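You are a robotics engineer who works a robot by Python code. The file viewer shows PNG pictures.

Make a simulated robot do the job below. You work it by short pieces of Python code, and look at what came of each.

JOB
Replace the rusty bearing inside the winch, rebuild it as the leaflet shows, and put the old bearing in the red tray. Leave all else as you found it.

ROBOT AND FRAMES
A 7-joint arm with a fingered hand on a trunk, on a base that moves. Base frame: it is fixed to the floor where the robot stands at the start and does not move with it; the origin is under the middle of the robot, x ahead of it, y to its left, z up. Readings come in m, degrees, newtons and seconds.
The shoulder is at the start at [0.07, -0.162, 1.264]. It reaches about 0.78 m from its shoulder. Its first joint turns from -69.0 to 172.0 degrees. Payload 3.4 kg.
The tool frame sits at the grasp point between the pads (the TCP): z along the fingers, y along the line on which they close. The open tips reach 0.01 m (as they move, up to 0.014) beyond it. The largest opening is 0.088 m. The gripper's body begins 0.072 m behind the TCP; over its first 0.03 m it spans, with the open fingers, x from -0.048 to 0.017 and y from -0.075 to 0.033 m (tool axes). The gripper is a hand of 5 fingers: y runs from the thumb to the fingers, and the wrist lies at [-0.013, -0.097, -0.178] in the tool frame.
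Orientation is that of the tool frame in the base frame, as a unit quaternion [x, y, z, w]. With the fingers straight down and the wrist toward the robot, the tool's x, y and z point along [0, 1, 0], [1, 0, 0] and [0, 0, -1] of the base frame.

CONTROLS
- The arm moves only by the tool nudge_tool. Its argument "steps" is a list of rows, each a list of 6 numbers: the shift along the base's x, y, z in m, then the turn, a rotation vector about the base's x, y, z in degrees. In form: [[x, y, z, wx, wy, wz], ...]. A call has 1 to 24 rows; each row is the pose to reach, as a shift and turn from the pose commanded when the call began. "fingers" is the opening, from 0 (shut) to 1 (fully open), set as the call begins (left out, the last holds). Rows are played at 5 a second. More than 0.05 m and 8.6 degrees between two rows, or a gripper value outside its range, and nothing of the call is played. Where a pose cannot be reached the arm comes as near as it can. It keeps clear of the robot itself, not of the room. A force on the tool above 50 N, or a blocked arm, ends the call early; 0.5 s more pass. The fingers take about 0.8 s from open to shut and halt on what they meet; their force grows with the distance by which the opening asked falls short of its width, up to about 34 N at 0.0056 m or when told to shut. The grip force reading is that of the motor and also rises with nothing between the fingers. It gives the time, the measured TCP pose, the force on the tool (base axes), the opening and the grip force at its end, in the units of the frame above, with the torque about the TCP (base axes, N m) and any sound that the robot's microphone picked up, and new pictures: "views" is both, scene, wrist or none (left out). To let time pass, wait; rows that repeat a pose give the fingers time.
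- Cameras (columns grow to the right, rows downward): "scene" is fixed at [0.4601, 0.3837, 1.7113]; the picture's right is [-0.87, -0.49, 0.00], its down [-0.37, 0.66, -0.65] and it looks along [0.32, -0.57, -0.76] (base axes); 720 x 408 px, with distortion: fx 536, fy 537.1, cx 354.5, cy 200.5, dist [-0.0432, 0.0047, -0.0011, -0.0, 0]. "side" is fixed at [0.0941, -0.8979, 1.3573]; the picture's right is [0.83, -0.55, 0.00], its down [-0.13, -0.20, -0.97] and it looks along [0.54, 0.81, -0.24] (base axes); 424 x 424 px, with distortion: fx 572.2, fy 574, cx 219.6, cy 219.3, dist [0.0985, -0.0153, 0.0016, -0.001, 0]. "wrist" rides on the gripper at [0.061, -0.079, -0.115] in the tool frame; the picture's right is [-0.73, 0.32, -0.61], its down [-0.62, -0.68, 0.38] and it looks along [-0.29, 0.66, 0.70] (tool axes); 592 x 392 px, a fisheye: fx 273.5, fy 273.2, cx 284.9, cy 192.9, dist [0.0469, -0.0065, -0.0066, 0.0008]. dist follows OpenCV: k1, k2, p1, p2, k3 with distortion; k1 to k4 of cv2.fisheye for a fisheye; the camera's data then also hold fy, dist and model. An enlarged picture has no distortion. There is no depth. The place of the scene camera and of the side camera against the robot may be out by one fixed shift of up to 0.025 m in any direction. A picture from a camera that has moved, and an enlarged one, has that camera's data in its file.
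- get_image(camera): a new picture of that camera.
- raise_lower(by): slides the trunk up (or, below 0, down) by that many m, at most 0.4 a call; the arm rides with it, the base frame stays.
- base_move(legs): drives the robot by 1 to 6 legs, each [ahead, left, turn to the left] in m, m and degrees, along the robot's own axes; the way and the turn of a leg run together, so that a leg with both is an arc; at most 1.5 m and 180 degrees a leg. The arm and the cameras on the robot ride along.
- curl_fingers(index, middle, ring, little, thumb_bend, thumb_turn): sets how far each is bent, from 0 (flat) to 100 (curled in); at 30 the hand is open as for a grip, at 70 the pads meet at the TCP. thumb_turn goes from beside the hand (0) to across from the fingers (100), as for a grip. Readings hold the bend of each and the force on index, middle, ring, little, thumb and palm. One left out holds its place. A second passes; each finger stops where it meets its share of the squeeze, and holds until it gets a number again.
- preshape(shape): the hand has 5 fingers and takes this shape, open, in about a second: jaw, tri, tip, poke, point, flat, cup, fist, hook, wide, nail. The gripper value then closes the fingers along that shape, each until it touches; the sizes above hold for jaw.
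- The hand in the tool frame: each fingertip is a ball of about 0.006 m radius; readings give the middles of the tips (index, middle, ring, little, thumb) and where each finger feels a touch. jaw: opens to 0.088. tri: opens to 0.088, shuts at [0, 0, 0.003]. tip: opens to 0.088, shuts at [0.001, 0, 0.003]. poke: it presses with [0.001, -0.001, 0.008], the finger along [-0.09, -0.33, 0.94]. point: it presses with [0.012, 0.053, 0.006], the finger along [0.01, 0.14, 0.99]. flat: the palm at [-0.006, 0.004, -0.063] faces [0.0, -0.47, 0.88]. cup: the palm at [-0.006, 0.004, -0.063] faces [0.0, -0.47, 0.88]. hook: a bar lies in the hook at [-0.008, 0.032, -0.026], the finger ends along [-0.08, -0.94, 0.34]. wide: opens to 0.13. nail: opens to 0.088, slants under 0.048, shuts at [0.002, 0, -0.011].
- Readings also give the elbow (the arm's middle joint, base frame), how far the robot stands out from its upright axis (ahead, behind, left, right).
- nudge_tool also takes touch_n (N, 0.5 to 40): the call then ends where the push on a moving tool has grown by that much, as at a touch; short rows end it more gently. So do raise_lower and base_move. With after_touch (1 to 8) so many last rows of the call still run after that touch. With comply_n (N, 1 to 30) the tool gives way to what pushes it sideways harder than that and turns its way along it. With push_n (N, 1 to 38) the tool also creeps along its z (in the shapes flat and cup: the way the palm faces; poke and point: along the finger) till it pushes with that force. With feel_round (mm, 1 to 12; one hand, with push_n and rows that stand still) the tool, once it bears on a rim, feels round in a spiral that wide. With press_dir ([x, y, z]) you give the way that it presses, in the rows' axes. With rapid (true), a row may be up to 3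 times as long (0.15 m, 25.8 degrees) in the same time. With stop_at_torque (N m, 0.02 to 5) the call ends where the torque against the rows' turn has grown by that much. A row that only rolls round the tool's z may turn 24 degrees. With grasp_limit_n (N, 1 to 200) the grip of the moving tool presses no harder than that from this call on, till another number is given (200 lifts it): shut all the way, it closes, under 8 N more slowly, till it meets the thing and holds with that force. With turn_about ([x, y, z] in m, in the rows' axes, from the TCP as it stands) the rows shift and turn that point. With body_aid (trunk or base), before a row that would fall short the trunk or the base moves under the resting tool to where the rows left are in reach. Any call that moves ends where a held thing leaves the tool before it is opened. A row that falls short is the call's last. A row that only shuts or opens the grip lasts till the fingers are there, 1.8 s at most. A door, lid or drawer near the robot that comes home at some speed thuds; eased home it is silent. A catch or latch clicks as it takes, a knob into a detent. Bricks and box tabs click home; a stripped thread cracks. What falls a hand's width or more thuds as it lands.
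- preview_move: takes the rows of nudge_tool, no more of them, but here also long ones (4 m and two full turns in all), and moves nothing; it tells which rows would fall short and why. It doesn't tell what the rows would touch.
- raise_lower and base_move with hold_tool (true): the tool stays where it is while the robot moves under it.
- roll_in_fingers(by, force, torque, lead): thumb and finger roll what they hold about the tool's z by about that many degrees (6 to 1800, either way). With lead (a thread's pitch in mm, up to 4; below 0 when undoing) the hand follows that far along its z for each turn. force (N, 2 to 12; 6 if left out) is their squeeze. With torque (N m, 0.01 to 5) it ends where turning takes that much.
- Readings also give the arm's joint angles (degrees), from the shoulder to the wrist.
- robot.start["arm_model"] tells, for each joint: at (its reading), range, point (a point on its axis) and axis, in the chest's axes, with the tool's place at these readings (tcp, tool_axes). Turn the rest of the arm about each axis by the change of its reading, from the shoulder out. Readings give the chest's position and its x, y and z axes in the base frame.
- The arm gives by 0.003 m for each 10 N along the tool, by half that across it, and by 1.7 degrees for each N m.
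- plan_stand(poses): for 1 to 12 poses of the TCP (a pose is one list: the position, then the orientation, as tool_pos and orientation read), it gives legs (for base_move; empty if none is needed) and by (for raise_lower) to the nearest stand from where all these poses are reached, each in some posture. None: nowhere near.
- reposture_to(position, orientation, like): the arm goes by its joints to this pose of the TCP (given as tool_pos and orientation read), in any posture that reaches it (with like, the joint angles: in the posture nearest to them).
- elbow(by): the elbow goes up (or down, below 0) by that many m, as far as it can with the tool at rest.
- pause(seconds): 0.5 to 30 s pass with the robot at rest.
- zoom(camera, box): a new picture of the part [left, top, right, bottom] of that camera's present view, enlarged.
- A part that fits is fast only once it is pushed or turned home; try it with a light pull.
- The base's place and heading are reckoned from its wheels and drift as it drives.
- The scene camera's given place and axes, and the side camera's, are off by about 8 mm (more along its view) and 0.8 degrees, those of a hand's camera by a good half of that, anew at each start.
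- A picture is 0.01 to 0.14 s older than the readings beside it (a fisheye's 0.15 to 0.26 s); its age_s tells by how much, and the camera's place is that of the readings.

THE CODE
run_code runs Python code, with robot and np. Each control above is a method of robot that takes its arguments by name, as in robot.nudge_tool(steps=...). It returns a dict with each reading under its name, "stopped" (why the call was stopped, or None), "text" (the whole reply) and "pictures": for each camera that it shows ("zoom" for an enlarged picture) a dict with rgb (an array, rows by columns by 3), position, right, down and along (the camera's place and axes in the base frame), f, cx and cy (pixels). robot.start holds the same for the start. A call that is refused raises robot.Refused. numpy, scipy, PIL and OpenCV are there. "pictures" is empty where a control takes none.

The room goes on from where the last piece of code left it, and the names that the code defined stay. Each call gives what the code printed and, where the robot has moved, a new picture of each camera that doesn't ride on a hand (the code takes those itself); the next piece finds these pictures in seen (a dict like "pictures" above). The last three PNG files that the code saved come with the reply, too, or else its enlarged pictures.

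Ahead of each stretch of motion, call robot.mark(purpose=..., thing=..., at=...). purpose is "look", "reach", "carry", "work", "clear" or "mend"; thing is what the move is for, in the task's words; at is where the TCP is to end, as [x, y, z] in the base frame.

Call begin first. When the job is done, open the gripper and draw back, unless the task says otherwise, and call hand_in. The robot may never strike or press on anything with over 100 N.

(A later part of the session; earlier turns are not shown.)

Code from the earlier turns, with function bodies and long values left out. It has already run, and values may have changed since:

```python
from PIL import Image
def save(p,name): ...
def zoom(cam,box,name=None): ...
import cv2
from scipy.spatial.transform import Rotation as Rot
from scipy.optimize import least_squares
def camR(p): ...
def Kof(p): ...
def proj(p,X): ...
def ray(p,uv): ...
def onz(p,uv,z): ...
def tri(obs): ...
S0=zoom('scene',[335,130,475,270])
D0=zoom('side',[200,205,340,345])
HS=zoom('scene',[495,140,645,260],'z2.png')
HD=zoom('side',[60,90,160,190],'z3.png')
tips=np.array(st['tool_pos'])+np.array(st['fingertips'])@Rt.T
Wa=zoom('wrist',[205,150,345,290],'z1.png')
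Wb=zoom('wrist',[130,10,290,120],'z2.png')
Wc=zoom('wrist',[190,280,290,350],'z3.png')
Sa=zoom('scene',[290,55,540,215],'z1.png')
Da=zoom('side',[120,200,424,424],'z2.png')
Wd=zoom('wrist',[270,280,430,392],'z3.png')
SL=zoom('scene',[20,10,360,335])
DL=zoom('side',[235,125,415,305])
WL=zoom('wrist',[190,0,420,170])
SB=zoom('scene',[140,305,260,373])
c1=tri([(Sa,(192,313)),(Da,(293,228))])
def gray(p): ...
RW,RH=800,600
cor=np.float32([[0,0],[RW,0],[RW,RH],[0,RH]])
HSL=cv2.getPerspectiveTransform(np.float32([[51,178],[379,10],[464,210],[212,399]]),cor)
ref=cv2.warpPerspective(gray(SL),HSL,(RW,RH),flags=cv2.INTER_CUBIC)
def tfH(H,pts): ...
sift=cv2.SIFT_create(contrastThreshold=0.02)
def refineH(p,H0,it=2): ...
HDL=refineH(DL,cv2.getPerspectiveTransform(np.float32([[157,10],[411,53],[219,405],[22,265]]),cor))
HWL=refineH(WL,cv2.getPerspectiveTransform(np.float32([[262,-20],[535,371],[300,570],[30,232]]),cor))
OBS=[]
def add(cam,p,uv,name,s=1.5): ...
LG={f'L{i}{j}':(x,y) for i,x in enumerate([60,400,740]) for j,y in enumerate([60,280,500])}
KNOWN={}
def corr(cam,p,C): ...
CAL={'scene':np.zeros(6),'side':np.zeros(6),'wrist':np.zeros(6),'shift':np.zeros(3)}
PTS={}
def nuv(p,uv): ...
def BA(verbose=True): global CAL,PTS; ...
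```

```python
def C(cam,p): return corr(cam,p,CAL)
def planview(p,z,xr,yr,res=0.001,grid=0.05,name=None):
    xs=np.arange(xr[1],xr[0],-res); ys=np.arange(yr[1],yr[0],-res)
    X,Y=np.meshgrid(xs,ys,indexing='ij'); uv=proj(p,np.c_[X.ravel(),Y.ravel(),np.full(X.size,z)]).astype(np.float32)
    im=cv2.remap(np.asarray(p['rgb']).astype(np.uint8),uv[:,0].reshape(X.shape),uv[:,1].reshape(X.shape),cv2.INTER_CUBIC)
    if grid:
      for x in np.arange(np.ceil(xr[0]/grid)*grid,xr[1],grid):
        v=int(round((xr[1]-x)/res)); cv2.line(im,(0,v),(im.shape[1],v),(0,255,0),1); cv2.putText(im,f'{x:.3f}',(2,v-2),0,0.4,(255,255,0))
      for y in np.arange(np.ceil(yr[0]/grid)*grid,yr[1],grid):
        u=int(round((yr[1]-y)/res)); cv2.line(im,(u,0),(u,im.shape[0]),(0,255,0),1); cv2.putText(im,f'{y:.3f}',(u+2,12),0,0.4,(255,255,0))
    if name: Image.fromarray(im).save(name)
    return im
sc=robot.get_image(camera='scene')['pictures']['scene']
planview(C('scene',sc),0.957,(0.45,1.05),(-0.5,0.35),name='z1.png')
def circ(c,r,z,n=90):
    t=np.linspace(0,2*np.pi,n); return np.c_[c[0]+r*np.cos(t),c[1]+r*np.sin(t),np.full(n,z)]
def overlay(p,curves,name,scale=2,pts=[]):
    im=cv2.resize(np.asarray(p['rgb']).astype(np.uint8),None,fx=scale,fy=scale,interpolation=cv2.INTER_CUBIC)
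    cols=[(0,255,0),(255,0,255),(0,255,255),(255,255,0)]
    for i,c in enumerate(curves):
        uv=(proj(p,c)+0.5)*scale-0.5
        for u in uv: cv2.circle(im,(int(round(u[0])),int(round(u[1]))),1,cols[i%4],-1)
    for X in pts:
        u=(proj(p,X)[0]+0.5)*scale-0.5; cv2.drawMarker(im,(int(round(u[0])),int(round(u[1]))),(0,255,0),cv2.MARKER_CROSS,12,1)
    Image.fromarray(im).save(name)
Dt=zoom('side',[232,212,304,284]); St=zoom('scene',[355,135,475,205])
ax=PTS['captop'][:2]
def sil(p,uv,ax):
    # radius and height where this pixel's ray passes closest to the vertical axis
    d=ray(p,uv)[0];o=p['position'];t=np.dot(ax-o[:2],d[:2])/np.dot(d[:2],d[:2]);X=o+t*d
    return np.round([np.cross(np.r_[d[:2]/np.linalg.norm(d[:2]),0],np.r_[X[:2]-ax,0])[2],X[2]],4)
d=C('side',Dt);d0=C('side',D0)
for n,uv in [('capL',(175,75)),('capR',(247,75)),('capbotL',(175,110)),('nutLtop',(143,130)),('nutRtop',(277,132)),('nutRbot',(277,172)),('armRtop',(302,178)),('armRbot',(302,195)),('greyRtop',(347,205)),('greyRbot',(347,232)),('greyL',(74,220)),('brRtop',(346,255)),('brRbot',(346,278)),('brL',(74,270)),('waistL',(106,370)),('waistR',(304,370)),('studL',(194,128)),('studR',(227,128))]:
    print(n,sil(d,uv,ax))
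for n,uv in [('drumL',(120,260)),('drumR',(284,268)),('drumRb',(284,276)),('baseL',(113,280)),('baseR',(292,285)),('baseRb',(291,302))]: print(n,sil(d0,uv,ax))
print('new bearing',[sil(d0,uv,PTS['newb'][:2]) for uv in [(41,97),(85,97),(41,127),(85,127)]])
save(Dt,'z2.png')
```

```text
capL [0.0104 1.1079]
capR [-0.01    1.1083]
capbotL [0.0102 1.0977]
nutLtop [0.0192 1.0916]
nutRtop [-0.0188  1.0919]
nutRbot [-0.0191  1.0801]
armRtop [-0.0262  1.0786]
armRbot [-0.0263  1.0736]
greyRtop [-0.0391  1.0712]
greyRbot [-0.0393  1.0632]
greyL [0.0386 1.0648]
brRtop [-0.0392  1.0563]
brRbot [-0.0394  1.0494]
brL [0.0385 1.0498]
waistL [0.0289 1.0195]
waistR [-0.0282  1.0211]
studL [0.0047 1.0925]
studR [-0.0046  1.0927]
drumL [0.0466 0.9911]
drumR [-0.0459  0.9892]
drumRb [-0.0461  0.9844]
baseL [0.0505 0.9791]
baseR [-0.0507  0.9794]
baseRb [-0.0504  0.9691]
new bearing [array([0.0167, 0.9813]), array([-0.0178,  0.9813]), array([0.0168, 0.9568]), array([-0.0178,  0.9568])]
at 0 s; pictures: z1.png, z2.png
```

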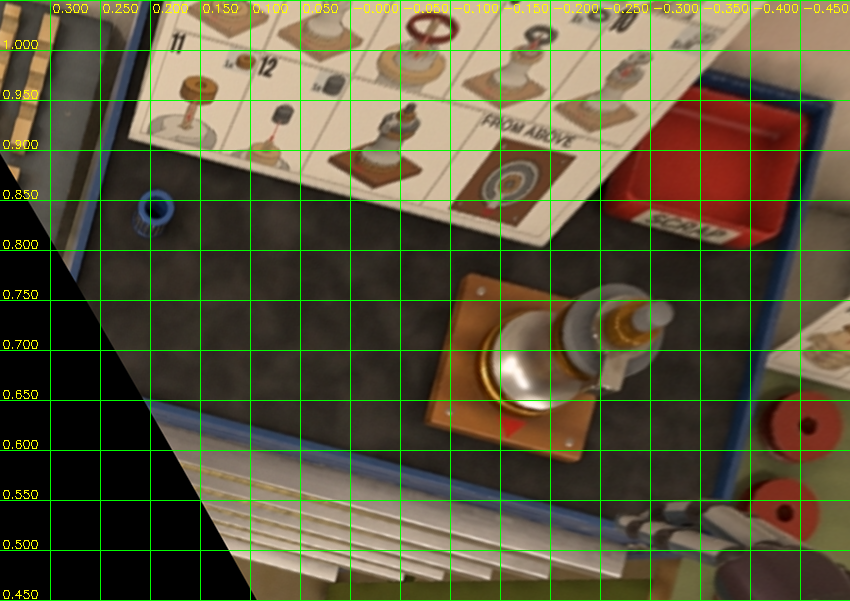

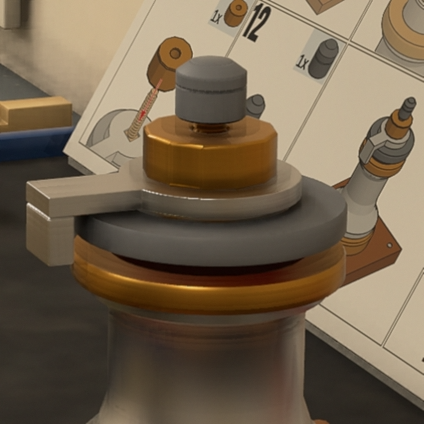

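```python
AM=robot.start['arm_model']
JA=np.array(AM['axis']);JA/=np.linalg.norm(JA,axis=1,keepdims=True);JP=np.array(AM['point']);Q0=np.array(AM['at']);JR=np.array(AM['range'])
T0=np.array(AM['tool_axes']).T;TCP0=np.array(AM['tcp'])
def fk(q):
    R=np.eye(3);t=np.zeros(3);pts=[]
    for i in range(7):
        pts.append(R@JP[i]+t)
        Ri=Rot.from_rotvec(JA[i]*np.radians(q[i]-Q0[i])).as_matrix()
        t=t+R@(JP[i]-Ri@JP[i]);R=R@Ri
    return R@TCP0+t,R@T0,np.array(pts)
def ori(psi,phi):
    "psi: heading of the fingers' direction, phi: its dip below the horizontal (90 = straight down); pinch axis level"
    a,b=np.radians([psi,phi]);z=np.array([np.cos(b)*np.cos(a),np.cos(b)*np.sin(a),-np.sin(b)]);y=np.array([np.sin(a),-np.cos(a),0]);return np.c_[np.cross(y,z),y,z]
mid=JR.mean(1);half=(JR[:,1]-JR[:,0])/2
def ik(p,R,stand,q0=Q0,w=0.002):
    Rz=Rot.from_euler('z',stand[2],degrees=True).as_matrix();pc=Rz.T@(np.array(p)-[stand[0],stand[1],stand[3]]);Rc=Rz.T@R
    def f(q):
        t,Rr,_=fk(q);return np.r_[(t-pc)*5,Rot.from_matrix(Rr@Rc.T).as_rotvec(),w*((q-mid)/half)**3*5]
    s=least_squares(f,np.clip(q0,JR[:,0]+1,JR[:,1]-1),bounds=(JR[:,0],JR[:,1]),x_scale=30,max_nfev=60)
    t,Rr,pts=fk(s.x);return s.x,np.linalg.norm(t-pc),np.degrees(np.linalg.norm(s.fun[3:6])),pts@Rz.T+[stand[0],stand[1],stand[3]]
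print(fk(Q0)[2], np.linalg.norm(JP[3]-JP[1]),np.linalg.norm(JP[5]-JP[3]))
poses={'cap':([0.679,-0.164,1.105],ori(90,90)),'cap hi':([0.679,-0.164,1.15],ori(90,90)),'arm':([0.679,-0.164,1.078],ori(130,90)),'park':([0.64,-0.30,0.965],ori(90,90)),'parkarm':([0.64,-0.30,0.975],ori(130,90)),
'drum':([0.679,-0.164,1.03],ori(60,25)),'drum hi':([0.679,-0.164,1.17],ori(60,25)),'drum park':([0.72,0.0,1.005],ori(60,25)),'drum park hi':([0.72,0.0,1.17],ori(60,25)),
'newb top':([0.829,0.201,0.972],ori(115,90)),'newb tilt':([0.829,0.201,0.975],ori(65,45)),'low b':([0.679,-0.164,1.0],ori(60,45)),'tray':([0.85,-0.35,0.985],ori(65,90))}
for stand in [(0.17,0.12,0,1.264),(0.2,0.1,0,1.264),(0.2,0.12,0,1.20),(0.2,0.15,-15,1.264)]:
    print(stand)
    for n,(p,R) in poses.items():
        q,e,ea,pts=ik(p,R,stand);print(f'  {n:13s}',np.round(q),f'err {e*1000:.1f} {ea:.1f} margin {np.min(np.minimum(q-JR[:,0],JR[:,1]-q)):.0f} elbow',np.round(pts[3],2))
print(robot.plan_stand(poses=[list(map(float,p))+list(map(float,Rot.from_matrix(R).as_quat())) for n,(p,R) in list(poses.items())[1:]])['text'])
```

```text
[[ 0.0692 -0.0935  0.0002]
 [ 0.0692 -0.1601  0.0002]
 [ 0.1201 -0.2028  0.0649]
 [ 0.2576 -0.281   0.2151]
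 [ 0.3049 -0.208   0.2004]
 [ 0.3564 -0.0518  0.1336]
 [ 0.3895 -0.0518  0.0897]] 0.3103117464744124 0.2625572889866134
(0.17, 0.12, 0, 1.264)
  cap           [ 99.  71. -98. 112.  67. -63.  47.] err 0.0 0.0 margin 18 elbow [ 0.36 -0.32  1.28]
  cap hi        [ 111.   70. -103.  110.   74.  -66.   44.] err 0.0 0.0 margin 15 elbow [ 0.36 -0.32  1.31]
  arm           [ 83.  71. -83.  97.  98. -55. -18.] err 0.0 0.0 margin 26 elbow [ 0.37 -0.32  1.25]
  park          [ 38.  82. -55.  96.  68. -38.  21.] err 0.0 0.0 margin 43 elbow [ 0.29 -0.34  1.22]
  parkarm       [ 44.  76. -54.  76. 112. -54. -55.] err 0.0 0.0 margin 27 elbow [ 0.32 -0.33  1.21]
  drum          [ 50.  82. -81. 106. 118.  10.  34.] err 0.0 0.0 margin 38 elbow [ 0.3  -0.34  1.22]
  drum hi       [ 31.  90. -37. 116.  65. -15.  98.] err 0.0 0.0 margin 28 elbow [ 0.27 -0.35  1.26]
  drum park     [ 18.  43. -33. 110.  15. -34. 108.] err 0.0 0.0 margin 34 elbow [ 0.34 -0.24  1.05]
  drum park hi  [ 54.  59. -52. 124.  31. -50. 124.] err 0.1 0.0 margin 20 elbow [ 0.39 -0.29  1.17]
  newb top      [ 75.  -1. -84.  42.  61. -48.  24.] err 0.0 0.0 margin 22 elbow [ 0.54 -0.01  1.19]
  newb tilt     [ 54.   9. -61.  69.  14. -48. 102.] err 0.0 0.0 margin 32 elbow [ 0.5  -0.06  1.09]
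  low b         [ 23.  75. -42. 110.  38. -26.  98.] err 0.0 0.0 margin 34 elbow [ 0.3  -0.33  1.18]
  tray          [  80.   33. -105.   12.  105.  -37.    5.] err 15.5 3.3 margin 10 elbow [ 0.51 -0.19  1.21]
(0.2, 0.1, 0, 1.264)
  cap           [ 102.   73. -100.  121.   65.  -65.   54.] err 0.0 0.0 margin 16 elbow [ 0.38 -0.35  1.28]
  cap hi        [ 114.   72. -105.  119.   72.  -69.   51.] err 0.0 0.0 margin 12 elbow [ 0.38 -0.35  1.31]
  arm           [ 81.  75. -81. 107.  94. -54. -10.] err 0.0 0.0 margin 27 elbow [ 0.38 -0.35  1.25]
  park          [ 25.  86. -47. 106.  61. -36.  32.] err 0.0 0.0 margin 38 elbow [ 0.3  -0.37  1.24]
  parkarm       [ 28.  81. -41.  88. 110. -49. -49.] err 0.0 0.0 margin 32 elbow [ 0.32 -0.36  1.22]
  drum          [-14.  58.   3. 115.  59. -21.  72.] err 0.0 0.0 margin 29 elbow [ 0.26 -0.32  1.1 ]
  drum hi       [ 65.  94. -73. 125.  46. -16. 118.] err 0.0 0.0 margin 19 elbow [ 0.28 -0.37  1.27]
  drum park     [ 17.  46. -38. 118.   4. -37. 119.] err 0.1 0.0 margin 26 elbow [ 0.36 -0.27  1.05]
  drum park hi  [ 49.  57. -47. 132.  27. -58. 126.] err 0.0 0.0 margin 12 elbow [ 0.42 -0.31  1.16]
  newb top      [ 76.   2. -89.  54.  57. -51.  37.] err 0.0 0.0 margin 25 elbow [ 0.57 -0.04  1.19]
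  newb tilt     [ 51.   9. -63.  76.  10. -54. 107.] err 0.0 0.0 margin 27 elbow [ 0.52 -0.08  1.08]
  low b         [ 16.  79. -40. 118.  25. -29. 112.] err 0.1 0.0 margin 26 elbow [ 0.31 -0.36  1.2 ]
  tray          [ 74.  43. -76.  34.  68. -47.  21.] err 0.0 0.0 margin 32 elbow [ 0.51 -0.25  1.2 ]
(0.2, 0.12, 0, 1.2)
  cap           [ 117.   74. -104.  116.   76.  -70.   45.] err 0.0 0.0 margin 11 elbow [ 0.37 -0.33  1.24]
  cap hi        [ 128.   71. -109.  113.   83.  -73.   43.] err 0.0 0.0 margin 8 elbow [ 0.37 -0.32  1.27]
  arm           [ 99.  76. -90. 104. 102. -62. -13.] err 0.0 0.0 margin 19 elbow [ 0.37 -0.33  1.22]
  park          [ 17.  93. -32. 106.  75. -40.  23.] err 0.0 0.0 margin 38 elbow [ 0.29 -0.35  1.21]
  parkarm       [ 50.  86. -56.  87. 115. -56. -49.] err 0.0 0.0 margin 25 elbow [ 0.31 -0.35  1.18]
  drum          [  89.   92. -112.  118.  -13.   -7.  169.] err 0.1 0.1 margin 3 elbow [ 0.28 -0.35  1.19]
  drum hi       [ 55.  97. -51. 122.  81. -22.  90.] err 0.0 0.0 margin 22 elbow [ 0.27 -0.35  1.23]
  drum park     [ 17.  47. -27. 125.  20. -46. 108.] err 0.1 0.0 margin 19 elbow [ 0.36 -0.26  1.  ]
  drum park hi  [ 70.  65. -58. 131.  40. -56. 128.] err 0.0 0.0 margin 13 elbow [ 0.42 -0.31  1.16]
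  newb top      [ 86.   7. -94.  63.  66. -53.  40.] err 0.0 0.0 margin 28 elbow [ 0.58 -0.05  1.18]
  newb tilt     [ 64.  17. -72.  86.  21. -59. 114.] err 0.0 0.0 margin 22 elbow [ 0.55 -0.1   1.07]
  low b         [  3.  86. -18. 121.  45. -30. 101.] err 0.0 0.0 margin 23 elbow [ 0.3  -0.35  1.17]
  tray          [ 82.  44. -77.  32.  72. -53.  15.] err 0.0 0.0 margin 28 elbow [ 0.51 -0.24  1.17]
(0.2, 0.15, -15, 1.264)
  cap           [ 100.   56. -100.  106.   71.  -58.   43.] err 0.0 0.0 margin 23 elbow [ 0.35 -0.3   1.29]
  cap hi        [ 109.   55. -103.  105.   78.  -60.   41.] err 0.0 0.0 margin 21 elbow [ 0.35 -0.3   1.32]
  arm           [ 88.  55. -88.  91. 103. -55. -23.] err 0.0 0.0 margin 26 elbow [ 0.36 -0.3   1.26]
  park          [ 58.  66. -71.  89.  71. -44.  11.] err 0.0 0.0 margin 37 elbow [ 0.29 -0.32  1.19]
  parkarm       [ 66.  59. -75.  68. 113. -58. -59.] err 0.0 0.0 margin 23 elbow [ 0.32 -0.31  1.2 ]
  drum          [ 62.  67. -88. 101.  98.   2.  51.] err 0.0 0.0 margin 43 elbow [ 0.28 -0.32  1.2 ]
  drum hi       [ 50.  69. -47. 111.  79. -29.  75.] err 0.0 0.0 margin 33 elbow [ 0.26 -0.32  1.2 ]
  drum park     [ 24.  31. -37. 107.  29. -35.  85.] err 0.0 0.0 margin 37 elbow [ 0.31 -0.2   1.02]
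  drum park hi  [ 56.  44. -53. 120.  37. -51. 111.] err 0.0 0.0 margin 24 elbow [ 0.37 -0.27  1.15]
  newb top      [ 74. -16. -85.  36.  64. -47.  17.] err 0.0 0.0 margin 7 elbow [0.52 0.01 1.19]
  newb tilt     [ 57.  -2. -73.  66.  19. -44. 103.] err 0.0 0.0 margin 21 elbow [ 0.49 -0.06  1.1 ]
  low b         [ 44.  62. -60. 104.  52. -30.  79.] err 0.0 0.0 margin 40 elbow [ 0.28 -0.31  1.16]
  tray          [  80.   19. -100.   12.   97.  -35.    5.] err 28.9 6.0 margin 10 elbow [ 0.49 -0.17  1.21]
legs: [[0.225, 0.075, 0.0]]
by: -0.1
at 0 s; pictures: scene, side
```

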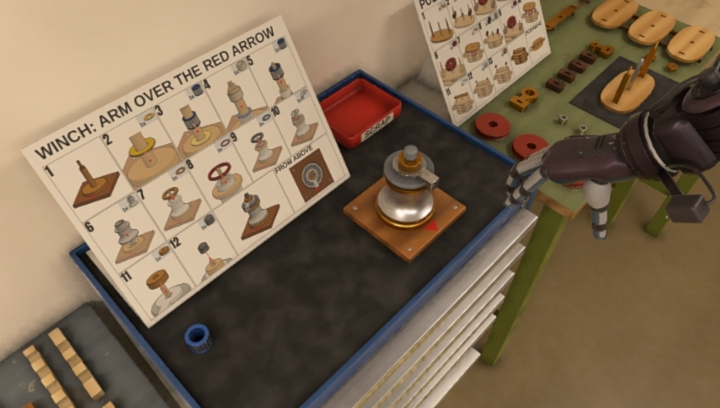

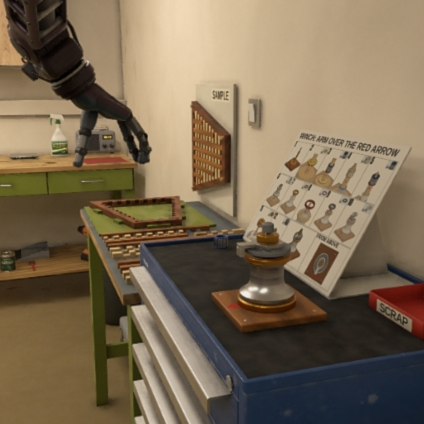

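```python
robot.mark(purpose='reach',thing='winch cap',at=[0.679,-0.164,1.106])
r=robot.base_move(legs=[[0.2,0.1,0]]);print(r['text'])
r=robot.preshape(shape='tip');print(r['text'])
LAST=r
W1=robot.get_image(camera='wrist')['pictures']['wrist'];save(W1,'z1.png')
```

```text
time: 2.4
tool_pos: [0.6603, 0.0563, 1.2187]
orientation: [0.709, 0.705, 0.0, -0.001]
ft_force: [0.6, 0.0, -1.0]
torque: [-0.02, 0.02, 0.0]
gripper_width: 0.0879
gripper_force: 0.2
shape: jaw
bend: [30.0, 30.0, 30.0, 30.0, 30.0, 97.0]
finger forces: [0.0, 0.0, 0.0, 0.1, 0.1, 0.0]
fingertips: [[0.0046, 0.0491, 0.0012], [-0.0091, 0.0496, 0.0029], [-0.0227, 0.0502, 0.0005], [-0.037, 0.0476, -0.0157], [-0.0005, -0.0495, 0.001]]
joint angles: [141.7, 27.6, -122.3, 120.6, 88.9, -61.7, 89.6]
elbow: [0.463, -0.1814, 1.4784]
trunk travel left (down, up): [-0.75, 0.19]
robot x, y, heading: [0.2087, 0.0988, -0.1]
stands out: [0.518, 0.261, 0.261, 0.356]
chest position: [0.2062, 0.0993, 1.2635]
chest axes: [[1.0, -0.0041, -0.0002], [0.0041, 1.0, 0.0015], [0.0002, -0.0015, 1.0]]
time: 3.3
tool_pos: [0.66, 0.0584, 1.2187]
orientation: [0.71, 0.705, 0.0, -0.001]
ft_force: [0.3, 0.2, 0.2]
torque: [-0.01, 0.0, 0.05]
gripper_width: 0.0858
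gripper_force: 0.0
shape: tip
bend: [31.0, 92.0, 93.0, 92.0, 33.0, 97.0]
finger forces: [0.0, 0.0, 0.0, 0.0, 0.0, 0.1]
fingertips: [[0.0004, 0.0482, 0.0018], [-0.007, -0.0036, -0.0379], [-0.0207, -0.0061, -0.043], [-0.0306, -0.0074, -0.0461], [-0.0005, -0.0495, 0.001]]
joint angles: [141.8, 27.5, -122.2, 120.5, 88.9, -61.7, 89.6]
elbow: [0.463, -0.1814, 1.4784]
trunk travel left (down, up): [-0.75, 0.19]
robot x, y, heading: [0.2088, 0.0988, -0.1]
stands out: [0.511, 0.261, 0.261, 0.355]
chest position: [0.2066, 0.0996, 1.2635]
chest axes: [[1.0, -0.0041, -0.0006], [0.0041, 1.0, 0.0012], [0.0006, -0.0012, 1.0]]
at 3 s; pictures: scene, side, z1.png
```

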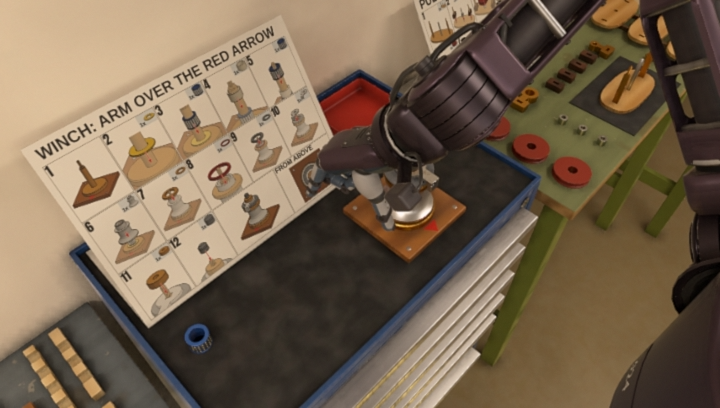

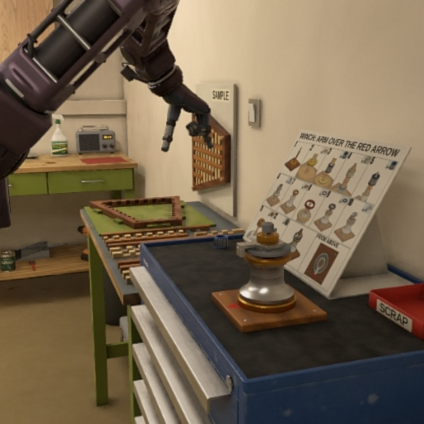

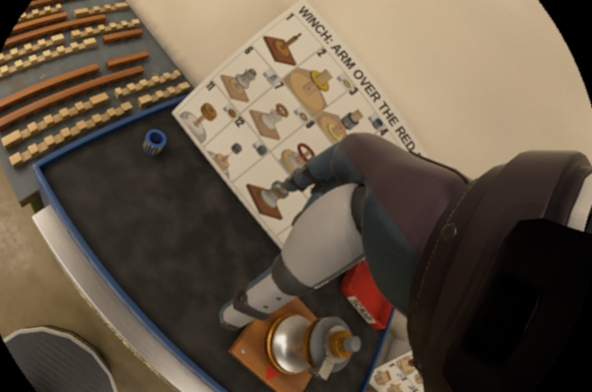

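```python
WL1=zoom('wrist',[170,0,400,200]);Wa1=zoom('wrist',[225,280,370,392],'z1.png');Wb1=zoom('wrist',[120,105,190,175])
HS1=zoom('scene',[295,150,415,240],'z2.png');HD1=zoom('side',[150,90,230,170],'z3.png')
def RT(r): return np.array(r['tool_pos']),Rot.from_quat(r['orientation']).as_matrix()
def tipsof(r):
    p,R=RT(r);return p+np.array(r['fingertips'])@R.T
t1=tipsof(LAST)
print(proj(C('scene',HS1),t1[[0,4]]),proj(C('side',HD1),t1[[0,4]]))
print({n:proj(C('wrist',Wa1),PTS[n])[0].round() for n in ['boltFL','boltFR','captop','arrowtip','arrowL','arrowR']})
print(proj(C('wrist',Wb1),PTS['newb']),W1['position'],Wa1['position'],LAST['tool_pos']+RT(LAST)[1]@[0.061,-0.079,-0.115])
```

```text
[[160.57   192.3901]
 [505.3026 341.3979]] [[316.6721 295.0301]
 [ 84.7473 309.8443]]
{'boltFL': array([ 88., 321.]), 'boltFR': array([277., 529.]), 'captop': array([508., 300.]), 'arrowtip': array([169., 458.]), 'arrowL': array([173., 384.]), 'arrowR': array([217., 434.])}
[[320.0678 306.4778]] [0.5818 0.1192 1.3357] [0.5818 0.1192 1.3357] [0.5816 0.1198 1.3339]
at 3 s; pictures: z1.png, z2.png, z3.png
```

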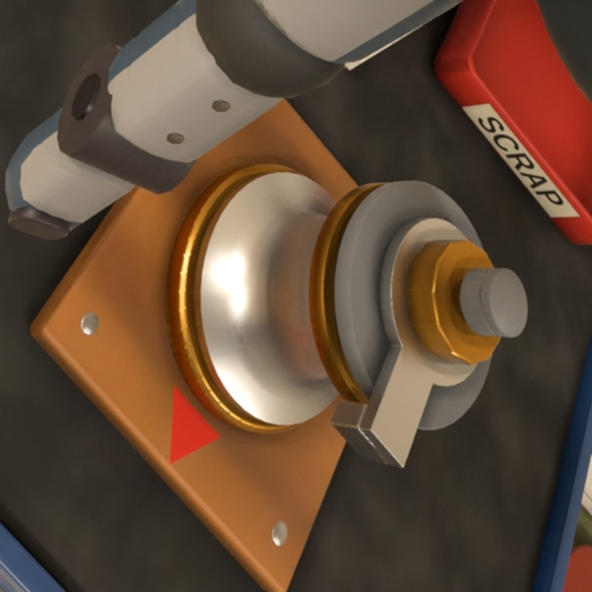

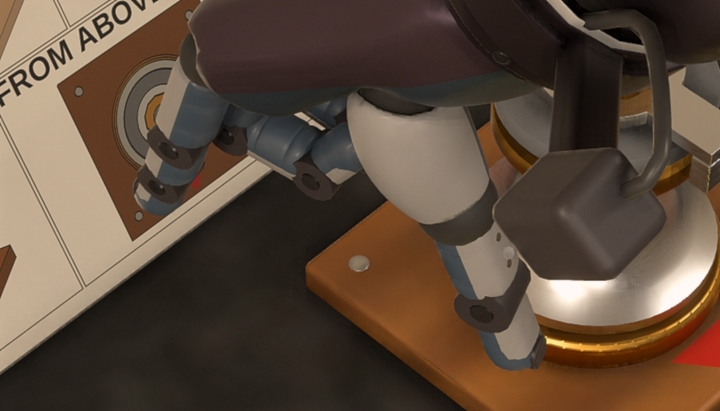

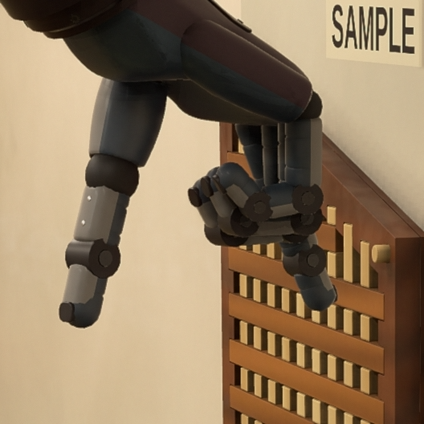

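```python
def autoH(cam,p):
    g=np.float32([LG[n] for n in LG]);uv=proj(C(cam,p),np.array([PTS[n] for n in LG]))
    H0,_=cv2.findHomography(uv,g);return refineH(p,H0)
# group tags: every robot stop has its own reading noise
GRP={}
for o in OBS:
    if o[0]=='wrist': GRP[id(o[1])]='s0'
KG={n:'s0' for n in KNOWN}
def addw(p,uv,name,g,s=1.5): GRP[id(p)]=g; add('wrist',p,uv,name,s)
def addleaf(p,g,names):
    H=autoH('wrist',p)
    for n in names: addw(p,tfH(np.linalg.inv(H),[LG[n]])[0],n,g,0.6)
addleaf(WL1,'s1',['L00','L01','L02','L10','L11','L12'])
for n,uv in dict(boltFL=(90,323),boltFR=(279,533),captop=(507,303),arrowtip=(170,463),arrowL=(175,388),arrowR=(220,437)).items(): addw(Wa1,uv,n,'s1',1.5)
Rw=RT(LAST)[1];pw=W1['position']-Rw@[0.061,-0.079,-0.115]
print('tcp by picture',pw)
t1=np.array([0.6602,0.0573,1.2192])+np.array(LAST['fingertips'])@Rw.T
KNOWN['index1']=(t1[0],0.001);KNOWN['thumb1']=(t1[4],0.001);KG['index1']=KG['thumb1']=None
add('scene',HS1,(155,195),'index1',4);add('scene',HS1,(511,348),'thumb1',4);add('side',HD1,(319,295),'index1',3);add('side',HD1,(81,311),'thumb1',3)
GS={'s0':(0.003,0.3)}
GOFF={}
def BA(verbose=True,show=None):
    global CAL,PTS,GOFF
    names=sorted({o[3] for o in OBS}); groups=sorted(set(GRP.values()))
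    X0=[KNOWN[n][0] if n in KNOWN else PTS[n] if n in PTS else tri([(corr(o[0],o[1],CAL),o[2]) for o in OBS if o[3]==n])[0] for n in names]
    idx=np.array([names.index(o[3]) for o in OBS])
    P=np.array([o[1]['position'] for o in OBS]);R=np.array([camR(o[1]) for o in OBS]);N=np.array([nuv(o[1],o[2]) for o in OBS])
    sg=np.array([o[4]/o[1]['f'] for o in OBS]);cam=np.array([o[0] for o in OBS]);mw=cam=='wrist'
    gi=np.array([groups.index(GRP[id(o[1])]) for o in OBS if o[0]=='wrist']);ng=len(groups)
    gs=np.array([[GS.get(g,(0.0008,0.15))[0]]*2+[0.0008]+[np.radians(0.15)]*2+[np.radians(GS.get(g,(0.0008,0.15))[1])] for g in groups])
    def unpack(x): return {'scene':x[:6],'side':x[6:12],'wrist':x[12:18],'shift':x[18:21]},x[21:21+6*ng].reshape(-1,6),x[21+6*ng:].reshape(-1,3)
    def res(x):
        Cc,G,X=unpack(x); V=X[idx]-P; out=np.zeros_like(V)
        for c in ('scene','side'):
            m=cam==c; v=(V[m]-Cc[c][:3]-Cc['shift'])@Rot.from_rotvec(Cc[c][3:]).as_matrix(); out[m]=np.einsum('nij,nj->ni',R[m],v)
        v=V[mw]-G[gi,:3]; v=v-np.cross(G[gi,3:],v)
        out[mw]=(np.einsum('nij,nj->ni',R[mw],v)-Cc['wrist'][:3])@Rot.from_rotvec(Cc['wrist'][3:]).as_matrix()
        out/=np.linalg.norm(out,axis=1,keepdims=True)
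        r=[((out-N)/sg[:,None]).ravel(),(G/gs).ravel()]
        for c in ('scene','side'): r+=[Cc[c][:3]/0.008,Cc[c][3:]/np.radians(0.7)]
        r+=[Cc['wrist'][:3]/[0.006,0.006,0.01],Cc['wrist'][3:]/np.radians(0.45),Cc['shift']/0.014]
        for n,(k,s) in KNOWN.items():
            if n in names: r.append((X[names.index(n)]-k-(G[groups.index(KG[n]),:3] if KG.get(n) else 0))/s)
        return np.concatenate(r)
    x0=np.r_[CAL['scene'],CAL['side'],CAL['wrist'],CAL['shift'],np.zeros(6*ng),np.ravel(X0)]
    s=least_squares(res,x0,x_scale=0.003,loss='soft_l1',f_scale=2.5)
    CAL,G,X=unpack(s.x); PTS=dict(zip(names,X));GOFF=dict(zip(groups,G))
    sd=np.sqrt(np.diag(np.linalg.inv(s.jac.T@s.jac)))[21+6*ng:].reshape(-1,3)
    e=np.linalg.norm(res(s.x)[:3*len(OBS)].reshape(-1,3),axis=1)
    if verbose:
        for c in ('scene','side','wrist'): print(c,CAL[c][:3]*1000,np.degrees(CAL[c][3:]))
        print('shift',CAL['shift']*1000)
        for g in groups: print(g,np.round(GOFF[g][:3]*1000,1),np.round(np.degrees(GOFF[g][3:]),2))
        for i,n in enumerate(names):
            if (show is None and n[0]!='L') or (show and n in show): print(n,X[i],'sd',np.round(sd[i]*1000,1),'err',np.round(e[idx==i],1))
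BA()
save(Wb1,'z1.png')

from scipy.spatial.transform import Slerp
CMD={'p':np.array([0.6602,0.0573,1.2192]),'R':Rot.from_quat([0.7095,0.705,0,-0.001]).as_matrix()}
LOG=[]
def brief(r):
    p,R=RT(r)
    print('t',r['time'],'stop',r['stopped'],'| pos',p,'d',np.round((p-CMD['p'])*1000,1),'dR',np.round(np.degrees(Rot.from_matrix(R@CMD['R'].T).as_rotvec()),1),'| F',r['ft_force'],'T',r['torque'],'| w',r['gripper_width'],'gf',r['gripper_force'],'ff',r['finger forces'],'| q',np.round(r['joint angles']).astype(int))
    known=('time','tool_pos','orientation','ft_force','torque','gripper_width','gripper_force','shape','bend','finger forces','fingertips','joint angles','elbow','trunk travel','robot x','stands out','chest')
    for l in r['text'].split('\n'):
        if l and not l.startswith(known): print('   >',l)
def rows_for(way,v=0.04,w=7.5,blend=0.025,ease=True):
    "way: list of (p,R or None); a flowing path from the commanded pose, corners rounded"
    P=[CMD['p']];Rs=[CMD['R']]
    for p,R in way: P.append(np.array(p,float));Rs.append(Rs[-1] if R is None else R)
    P=np.array(P);RR=Rot.from_matrix(np.array(Rs))
    seg=np.array([max(np.linalg.norm(P[i+1]-P[i])/v,np.degrees((RR[i+1]*RR[i].inv()).magnitude())/w,1e-6) for i in range(len(P)-1)])
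    S=np.r_[0,np.cumsum(seg)];L=S[-1]
    if ease:
        n=max(int(np.ceil(L+1.0)),1);t=np.arange(1,n+1,dtype=float);a=min(1.0,n/2);vm=L/(n-a)
        s=np.where(t<a,vm*t*t/(2*a),np.where(t>n-a,L-vm*(n-t)**2/(2*a),vm*(t-a/2)))
    else:
        n=max(int(np.ceil(L-1e-6)),1);s=np.arange(1,n+1)*L/n
    s=np.clip(s,0,L);sl=Slerp(S,RR)
    pp=np.c_[[np.interp(s,S,P[:,k]) for k in range(3)]].T
    rv=np.degrees((sl(s)*RR[0].inv()).as_rotvec())
    return np.c_[pp-P[0],rv],P[-1],Rs[-1]
def sync(r):
    CMD['p'],CMD['R']=RT(r)
def play(rows,pe,Re,**kw):
    global LAST
    r=robot.nudge_tool(steps=np.round(rows,5).tolist(),**kw);LAST=r
    CMD['p'],CMD['R']=np.array(pe,float),Re
    brief(r);LOG.append((CMD['p'].copy(),CMD['R'].copy(),r))
    if r['stopped'] or kw.get('push_n') or kw.get('comply_n'): sync(r)
    return r
def go(way,v=0.04,w=7.5,ease=True,hold=0,**kw):
    rows,pe,Re=rows_for(way,v,w,ease=ease)
    if hold: rows=np.vstack([rows]+[rows[-1:]]*hold)
    return play(rows,pe,Re,**kw)
def still(n=1,**kw): return play(np.zeros((n,6)),CMD['p'],CMD['R'],**kw)
def pre(way,v=0.04,w=7.5):
    rows,pe,Re=rows_for(way,v,w);print(len(rows),'rows;',robot.preview_move(steps=np.round(rows,5).tolist())['text'])
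pre([([0.679,-0.164,1.135],ori(90,90))])
```

```text
inliers 592 721
tcp by picture [0.6602 0.0578 1.2205]
scene [ 1.8917 -4.1722 -8.4434] [0.5962 0.1506 0.1397]
side [-0.9672  5.5222  2.4267] [ 0.1283 -0.1022 -0.3237]
wrist [  9.0945   2.0686 -11.334 ] [ 0.2452  0.1622 -0.0612]
shift [  2.8183   3.8161 -18.6284]
s0 [ 0.4 -1.1  0.2] [ 0.03 -0.04 -0.08]
s1 [ 0.1 -0.2 -0.1] [-0.04  0.01  0.04]
arrowL [ 0.6311 -0.138   0.9727] sd [1.7 2.  2.1] err [0.4 0.2 0.3 0.3]
arrowR [ 0.6235 -0.1654  0.9735] sd [1.7 2.1 2.2] err [1.1 0.2 0.6 0.4]
arrowtip [ 0.6089 -0.1465  0.9731] sd [1.7 2.  2.1] err [0.2 0.7 0.1 0.6]
boltFL [ 0.636  -0.0907  0.9729] sd [1.6 1.8 2.1] err [0.4 0.2 0.3 0.2]
boltFR [ 0.6046 -0.2076  0.9728] sd [1.9 2.3 2.3] err [0.3 0.4 0.3]
captop [ 0.6791 -0.1647  1.1111] sd [1.4 1.9 1.7] err [1.  0.2 0.9]
index0 [ 0.5037 -0.0388  1.2184] sd [1.5 1.5 1.1] err [0.9 0.3 0.4]
index1 [0.7091 0.0576 1.2174] sd [0.9 0.9 0.8] err [0.6 0.4]
mid0 [ 0.5036 -0.0529  1.2174] sd [1.9 1.7 1.4] err [0.3]
newb [0.8294 0.1992 0.9836] sd [2.1 2.  2.4] err [0.5 0.5 0.6]
plf [ 0.733  -0.5565  0.8294] sd [5.4 9.5 9.1] err [2.4 3.4]
pul1 [ 0.6448 -0.5764  0.8567] sd [ 4.7 10.4  9.3] err [0.5 0.5]
pul2 [ 0.5461 -0.5517  0.8549] sd [ 4.  11.3 10.5] err [0.3 0.6 0.3]
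thumb0 [ 0.4037 -0.0441  1.2189] sd [1.8 1.7 1.2] err [0.3 0.3 0.9]
thumb1 [0.6097 0.0573 1.2181] sd [0.9 0.9 0.8] err [0.6 0.3]
7 rows; every row is in reach
fingertips at the last pose, as now bent (base frame): [[0.727, -0.162, 1.133], [0.676, -0.17, 1.173], [0.673, -0.183, 1.178], [0.672, -0.194, 1.182], [0.629, -0.163, 1.134]]
at 3 s; pictures: scene, side, z1.png
```

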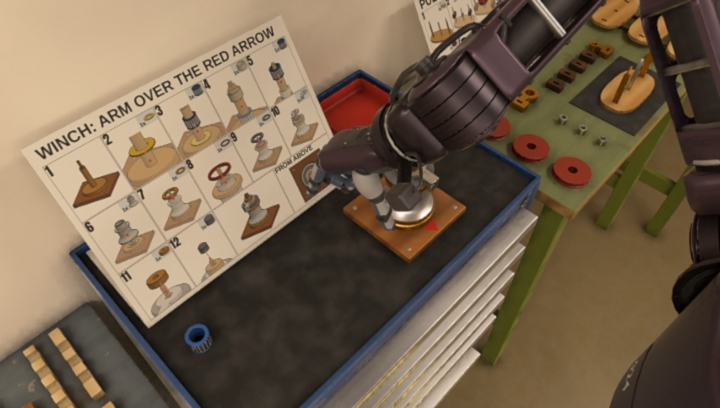

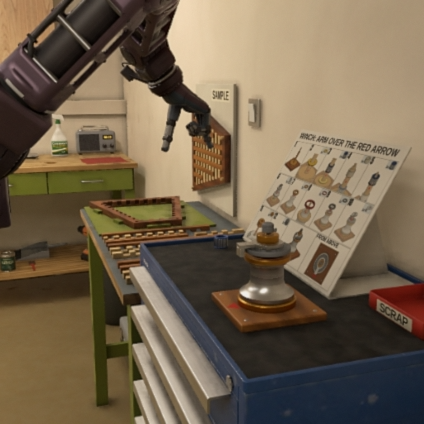

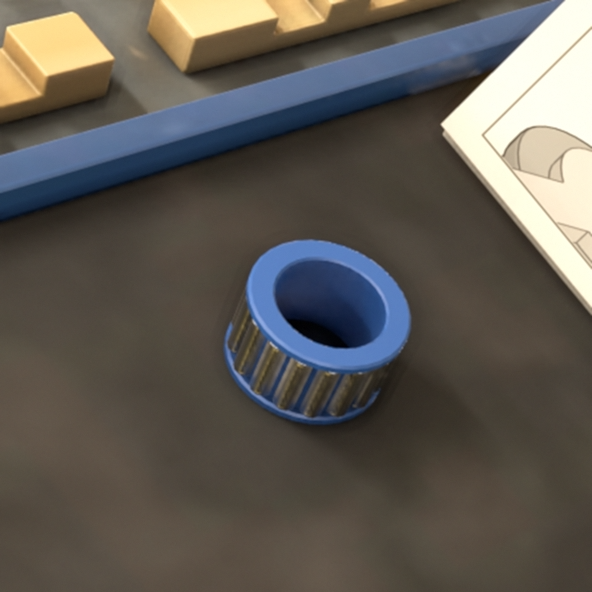

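```python
addw(Wb1,(329,304),'newb','s1',1.5)
robot.mark(purpose='reach',thing='winch cap',at=[0.679,-0.1647,1.107])
r=go([([0.679,-0.150,1.150],ori(90,90)),([0.679,-0.1647,1.130],None)],fingers=0.45)
print(r['fingertips'],r['elbow'],r['chest position'])
def zoomat(cam,X,half,name=None):
    base={'scene':sc,'side':sd0}.get(cam) or robot.get_image(camera='wrist')['pictures']['wrist']
    u=proj(C(cam,base),X)[0];H,Wd_=base['rgb'].shape[:2]
    hx=half*(1.0 if cam!='scene' else 720/408);hy=half
    u=[min(max(u[0],hx),Wd_-hx),min(max(u[1],hy),H-hy)]
    return zoom(cam,[int(u[0]-hx),int(u[1]-hy),int(u[0]+hx),int(u[1]+hy)],name)
sd0=robot.start['pictures']['side']
def look(X,hs=40,hd=40,hw=70):
    return zoomat('scene',X,hs,'z1.png'),zoomat('side',X,hd,'z2.png'),zoomat('wrist',X,hw,'z3.png')
S2,D2,W2=look([0.679,-0.1647,1.11])
t2=tipsof(r)
for c,p in (('scene',S2),('side',D2),('wrist',W2)): print(c,proj(C(c,p),np.vstack([t2[[0,4]],PTS['captop']])).round())
```

```text
t 6.1 stop None | pos [ 0.6785 -0.163   1.1313] d [-0.5  1.7  1.3] dR [-0.2 -0.2  0.3] | F [-0.6, -0.3, -0.7] T [-0.02, 0.04, 0.01] | w 0.0397 gf 0.0 ff [0.0, 0.1, 0.1, 0.0, 0.1, 0.0] | q [ 127   71 -124  122   70  -61   56]
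   > joints allow a turn about the tool's z of: [70.0, -100.0]
[[-0.0001, 0.0246, 0.0023], [-0.0077, -0.0028, -0.0392], [-0.0212, -0.0059, -0.0461], [-0.0307, -0.0067, -0.052], [0.0004, -0.0268, 0.0016]] [0.3848, -0.3438, 1.3269] [0.2061, 0.1, 1.2645]
scene [[290. 139.]
 [449. 198.]
 [361. 207.]]
side [[274. 143.]
 [144. 162.]
 [217. 210.]]
wrist [[422. 130.]
 [299. 393.]
 [318. 275.]]
at 6 s; pictures: scene, side, z1.png, z2.png, z3.png
```

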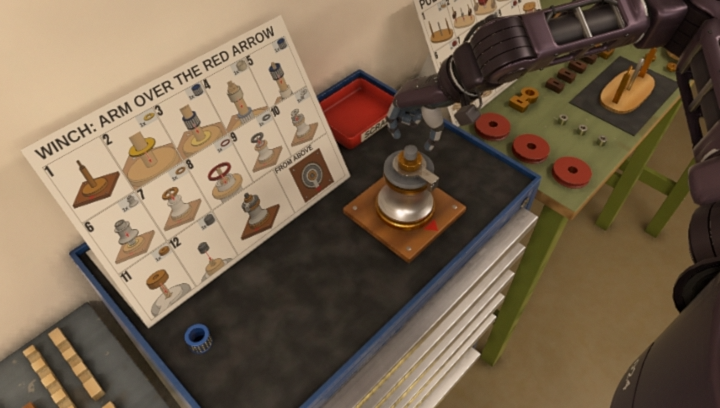

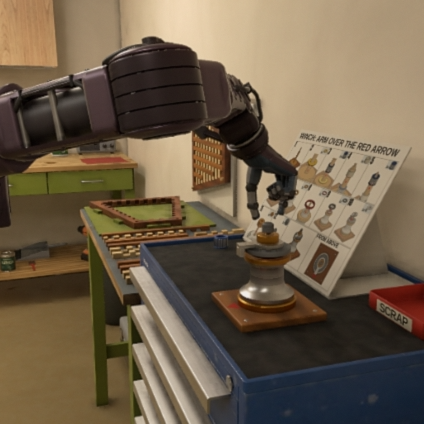

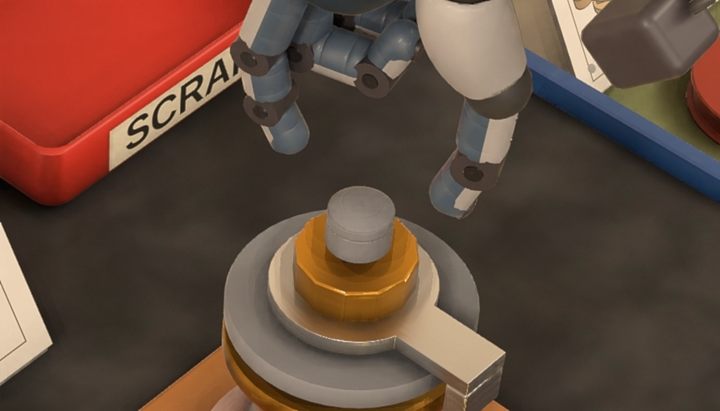

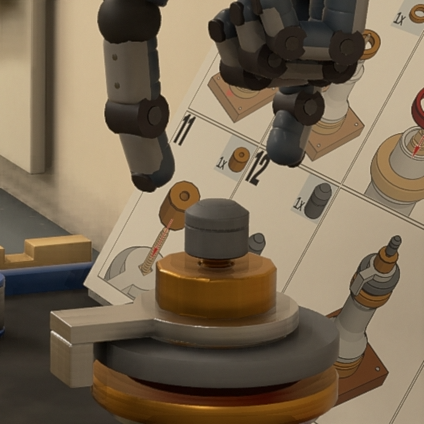

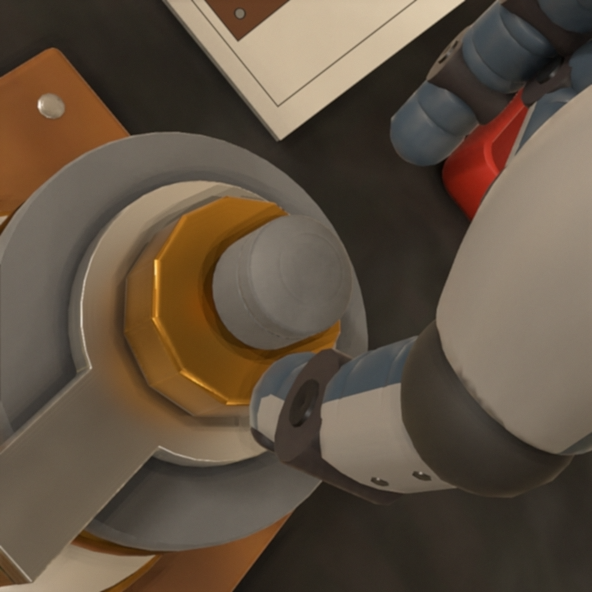

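```python
ti=tri([(C('scene',S2),(291,137)),(C('side',D2),(286,148))]);tt=tri([(C('scene',S2),(449,199)),(C('side',D2),(154,170))]);tc=tri([(C('scene',S2),(361,207)),(C('side',D2),(217,208))])
print(ti,tt,tc,t2[[0,4]],sep='\n')
print('tcp by picture',W2['position']-RT(r)[1]@[0.061,-0.079,-0.115])
t2c=CMD['p']+np.array(r['fingertips'])@RT(r)[1].T
KNOWN['index2']=(W2['position']-RT(r)[1]@[0.061,-0.079,-0.115]+RT(r)[1]@np.array(r['fingertips'][0]),0.0006);KNOWN['thumb2']=(W2['position']-RT(r)[1]@[0.061,-0.079,-0.115]+RT(r)[1]@np.array(r['fingertips'][4]),0.0006);KG['index2']=KG['thumb2']='s2'
add('scene',S2,(291,137),'index2',2);add('scene',S2,(449,199),'thumb2',2);add('side',D2,(286,148),'index2',2);add('side',D2,(154,170),'thumb2',2)
addw(W2,(421,134),'index2','s2',3);addw(W2,(307,275),'captop','s2',2);addw(W2,(51,105),'boltBL','s2',1.5)
add('scene',S2,(361,207),'captop',1.5);add('side',D2,(217,208),'captop',1.5);add('scene',S0,(212,228),'boltBL');add('scene',HS1,(359,263),'boltBL')
addw(W2,(281,140),'lfBR','s2',1.5);add('scene',S2,(53,345),'lfBR');add('side',DL,(219,404),'lfBR')
GS['s2']=(0.001,0.15)
BA(show=['captop','index2','thumb2','boltBL','boltFL','boltFR','newb','lfBR'])
```

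```text
(array([ 0.7047, -0.1663,  1.1275]), [np.float64(0.0007446359131679282), np.float64(0.0007446359131676283)])
(array([ 0.6529, -0.1655,  1.1271]), [np.float64(0.0005338540344002422), np.float64(0.0005338540344002459)])
(array([ 0.6792, -0.1645,  1.1114]), [np.float64(0.00012767174359996434), np.float64(0.0001276717435997374)])
[[ 0.7031 -0.163   1.1291]
 [ 0.6517 -0.1628  1.1296]]
tcp by picture [ 0.6777 -0.1637  1.1311]
scene [  3.0355  -8.2262 -10.2263] [ 0.5042  0.2481 -0.03  ]
side [-1.563  11.4617  3.5853] [ 0.0626 -0.1172 -0.4868]
wrist [  9.4869   1.7521 -11.0087] [ 0.1105  0.1518 -0.0471]
shift [  4.4543   7.3103 -19.5632]
s0 [1.2 0.  0.4] [ 0.02 -0.07 -0.09]
s1 [-0.1 -0.2 -0.2] [-0.04  0.01  0.03]
s2 [ 0.7 -0.4 -0.3] [0.01 0.04 0.  ]
boltBL [ 0.7509 -0.1203  0.9757] sd [1.4 1.4 1.8] err [0.  0.1 0.1]
boltFL [ 0.635  -0.0898  0.9754] sd [1.2 1.2 1.4] err [0.4 0.2 0.3 0.1]
boltFR [ 0.6035 -0.2058  0.9755] sd [1.4 1.5 1.5] err [0.4 0.5 0.3]
captop [ 0.6777 -0.163   1.1128] sd [0.9 1.  0.9] err [1.1 0.3 0.7 0.4 0.5 0.2]
index2 [ 0.7031 -0.1641  1.1287] sd [0.9 1.  0.8] err [0.7 1.3 0.6]
lfBR [ 0.7978 -0.1871  0.9664] sd [1.6 1.5 1.7] err [0.5 0.6 0.2]
newb [0.828  0.1979 0.9858] sd [1.8 1.6 1.9] err [0.9 0.5 0.4 0.5]
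thumb2 [ 0.6516 -0.1638  1.1288] sd [0.9 1.  0.8] err [0.8 0.5]
at 6 s; pictures: none, as the robot has not moved
```

```python
AX=np.array([0.6782,-0.1637])
r=go([([0.6789,-0.1637,1.1067],None)],v=0.015)
r=still(fingers=0.0,grasp_limit_n=25)
print(r['fingertips'])
S3,D3,W3=look([0.679,-0.1647,1.105])
```

```text
t 7.2 stop None | pos [ 0.6801 -0.1628  1.1078] d [1.2 0.9 1.1] dR [-0.1 -0.1  0.3] | F [0.2, 0.4, -0.6] T [0.02, 0.01, 0.0] | w 0.0397 gf 0.2 ff [0.0, 0.0, 0.0, 0.1, 0.0, 0.0] | q [ 123   71 -124  122   66  -60   58]
   > joints allow a turn about the tool's z of: [70.0, -110.0]
t 9.1 stop None | pos [ 0.6786 -0.1625  1.1059] d [-0.3  1.2 -0.8] dR [-0.2 -0.2  0.3] | F [0.0, -0.7, 0.2] T [0.01, -0.05, 0.0] | w 0.0135 gf 25.0 ff [22.8, 0.0, 0.1, 0.1, 22.2, 0.0] | q [ 123   71 -124  122   66  -60   58]
   > mean force: [0.26, 0.14, 0.06]
   > touch: [[0.0009, 0.0085, 0.0018], -, -, -, [-0.0006, -0.0106, 0.0005]]
   > joints allow a turn about the tool's z of: [70.0, -110.0]
[[0.0004, 0.0105, 0.003], [-0.0066, -0.0036, -0.0449], [-0.0211, -0.0059, -0.0505], [-0.0304, -0.0071, -0.055], [-0.0002, -0.013, 0.0018]]
at 9 s; pictures: scene, side, z1.png, z2.png, z3.png
```

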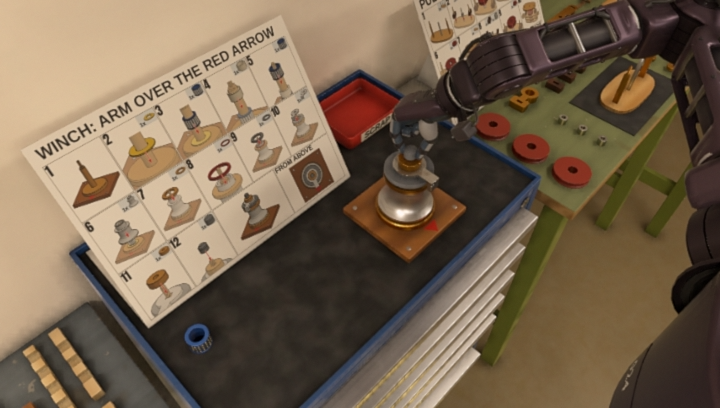

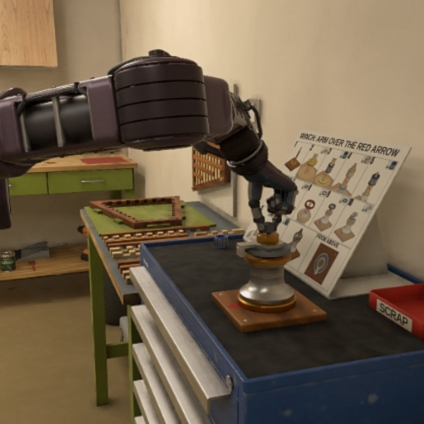

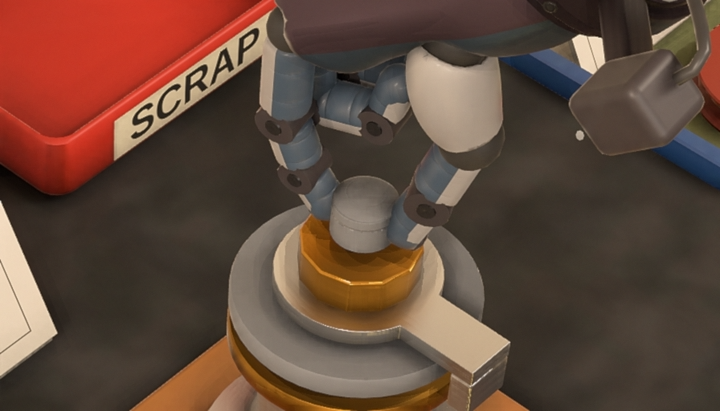

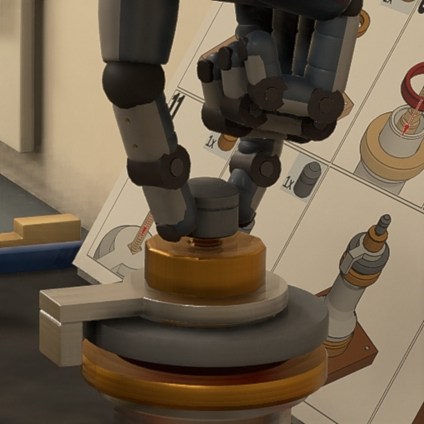

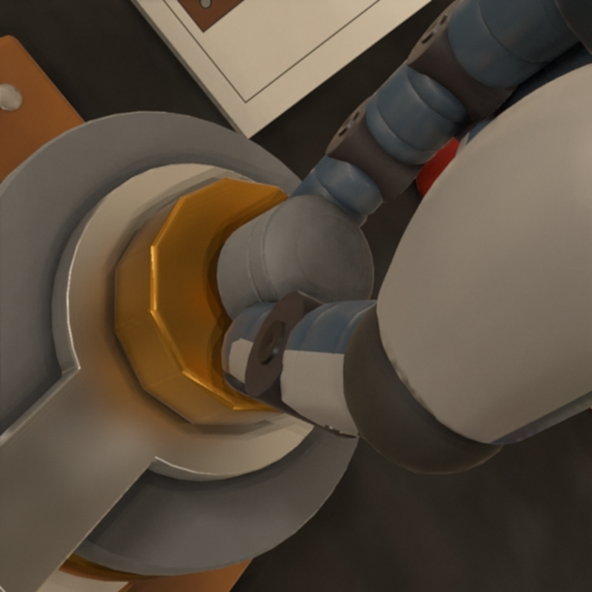

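```python
robot.mark(purpose='work',thing='winch cap',at=[0.6789,-0.1637,1.127])
r=go([([0.6789,-0.1637,1.127],None)],v=0.003,ease=False,touch_n=12)
print(r['fingertips'])
S3,D3,W3=look([0.679,-0.1647,1.105])
```

```text
t 11.0 stop None | pos [ 0.6793 -0.1612  1.1261] d [ 0.4  2.5 -0.9] dR [-0.2 -0.2  0.3] | F [0.0, -1.4, 0.6] T [-0.01, -0.01, 0.01] | w 0.0131 gf 25.0 ff [24.3, 0.0, 0.0, 0.0, 24.0, 0.0] | q [ 125   71 -122  122   70  -62   56]
   > touch: [[0.0016, 0.009, 0.0017], -, -, -, [0.0, -0.0099, 0.0007]]
   > joints allow a turn about the tool's z of: [70.0, -100.0]
   > heard: pop
[[0.0, 0.0119, 0.0025], [-0.0071, -0.0026, -0.0488], [-0.0211, -0.0042, -0.0558], [-0.0311, -0.0041, -0.0592], [-0.0002, -0.013, 0.0018]]
at 11 s; pictures: scene, side, z1.png, z2.png, z3.png
```

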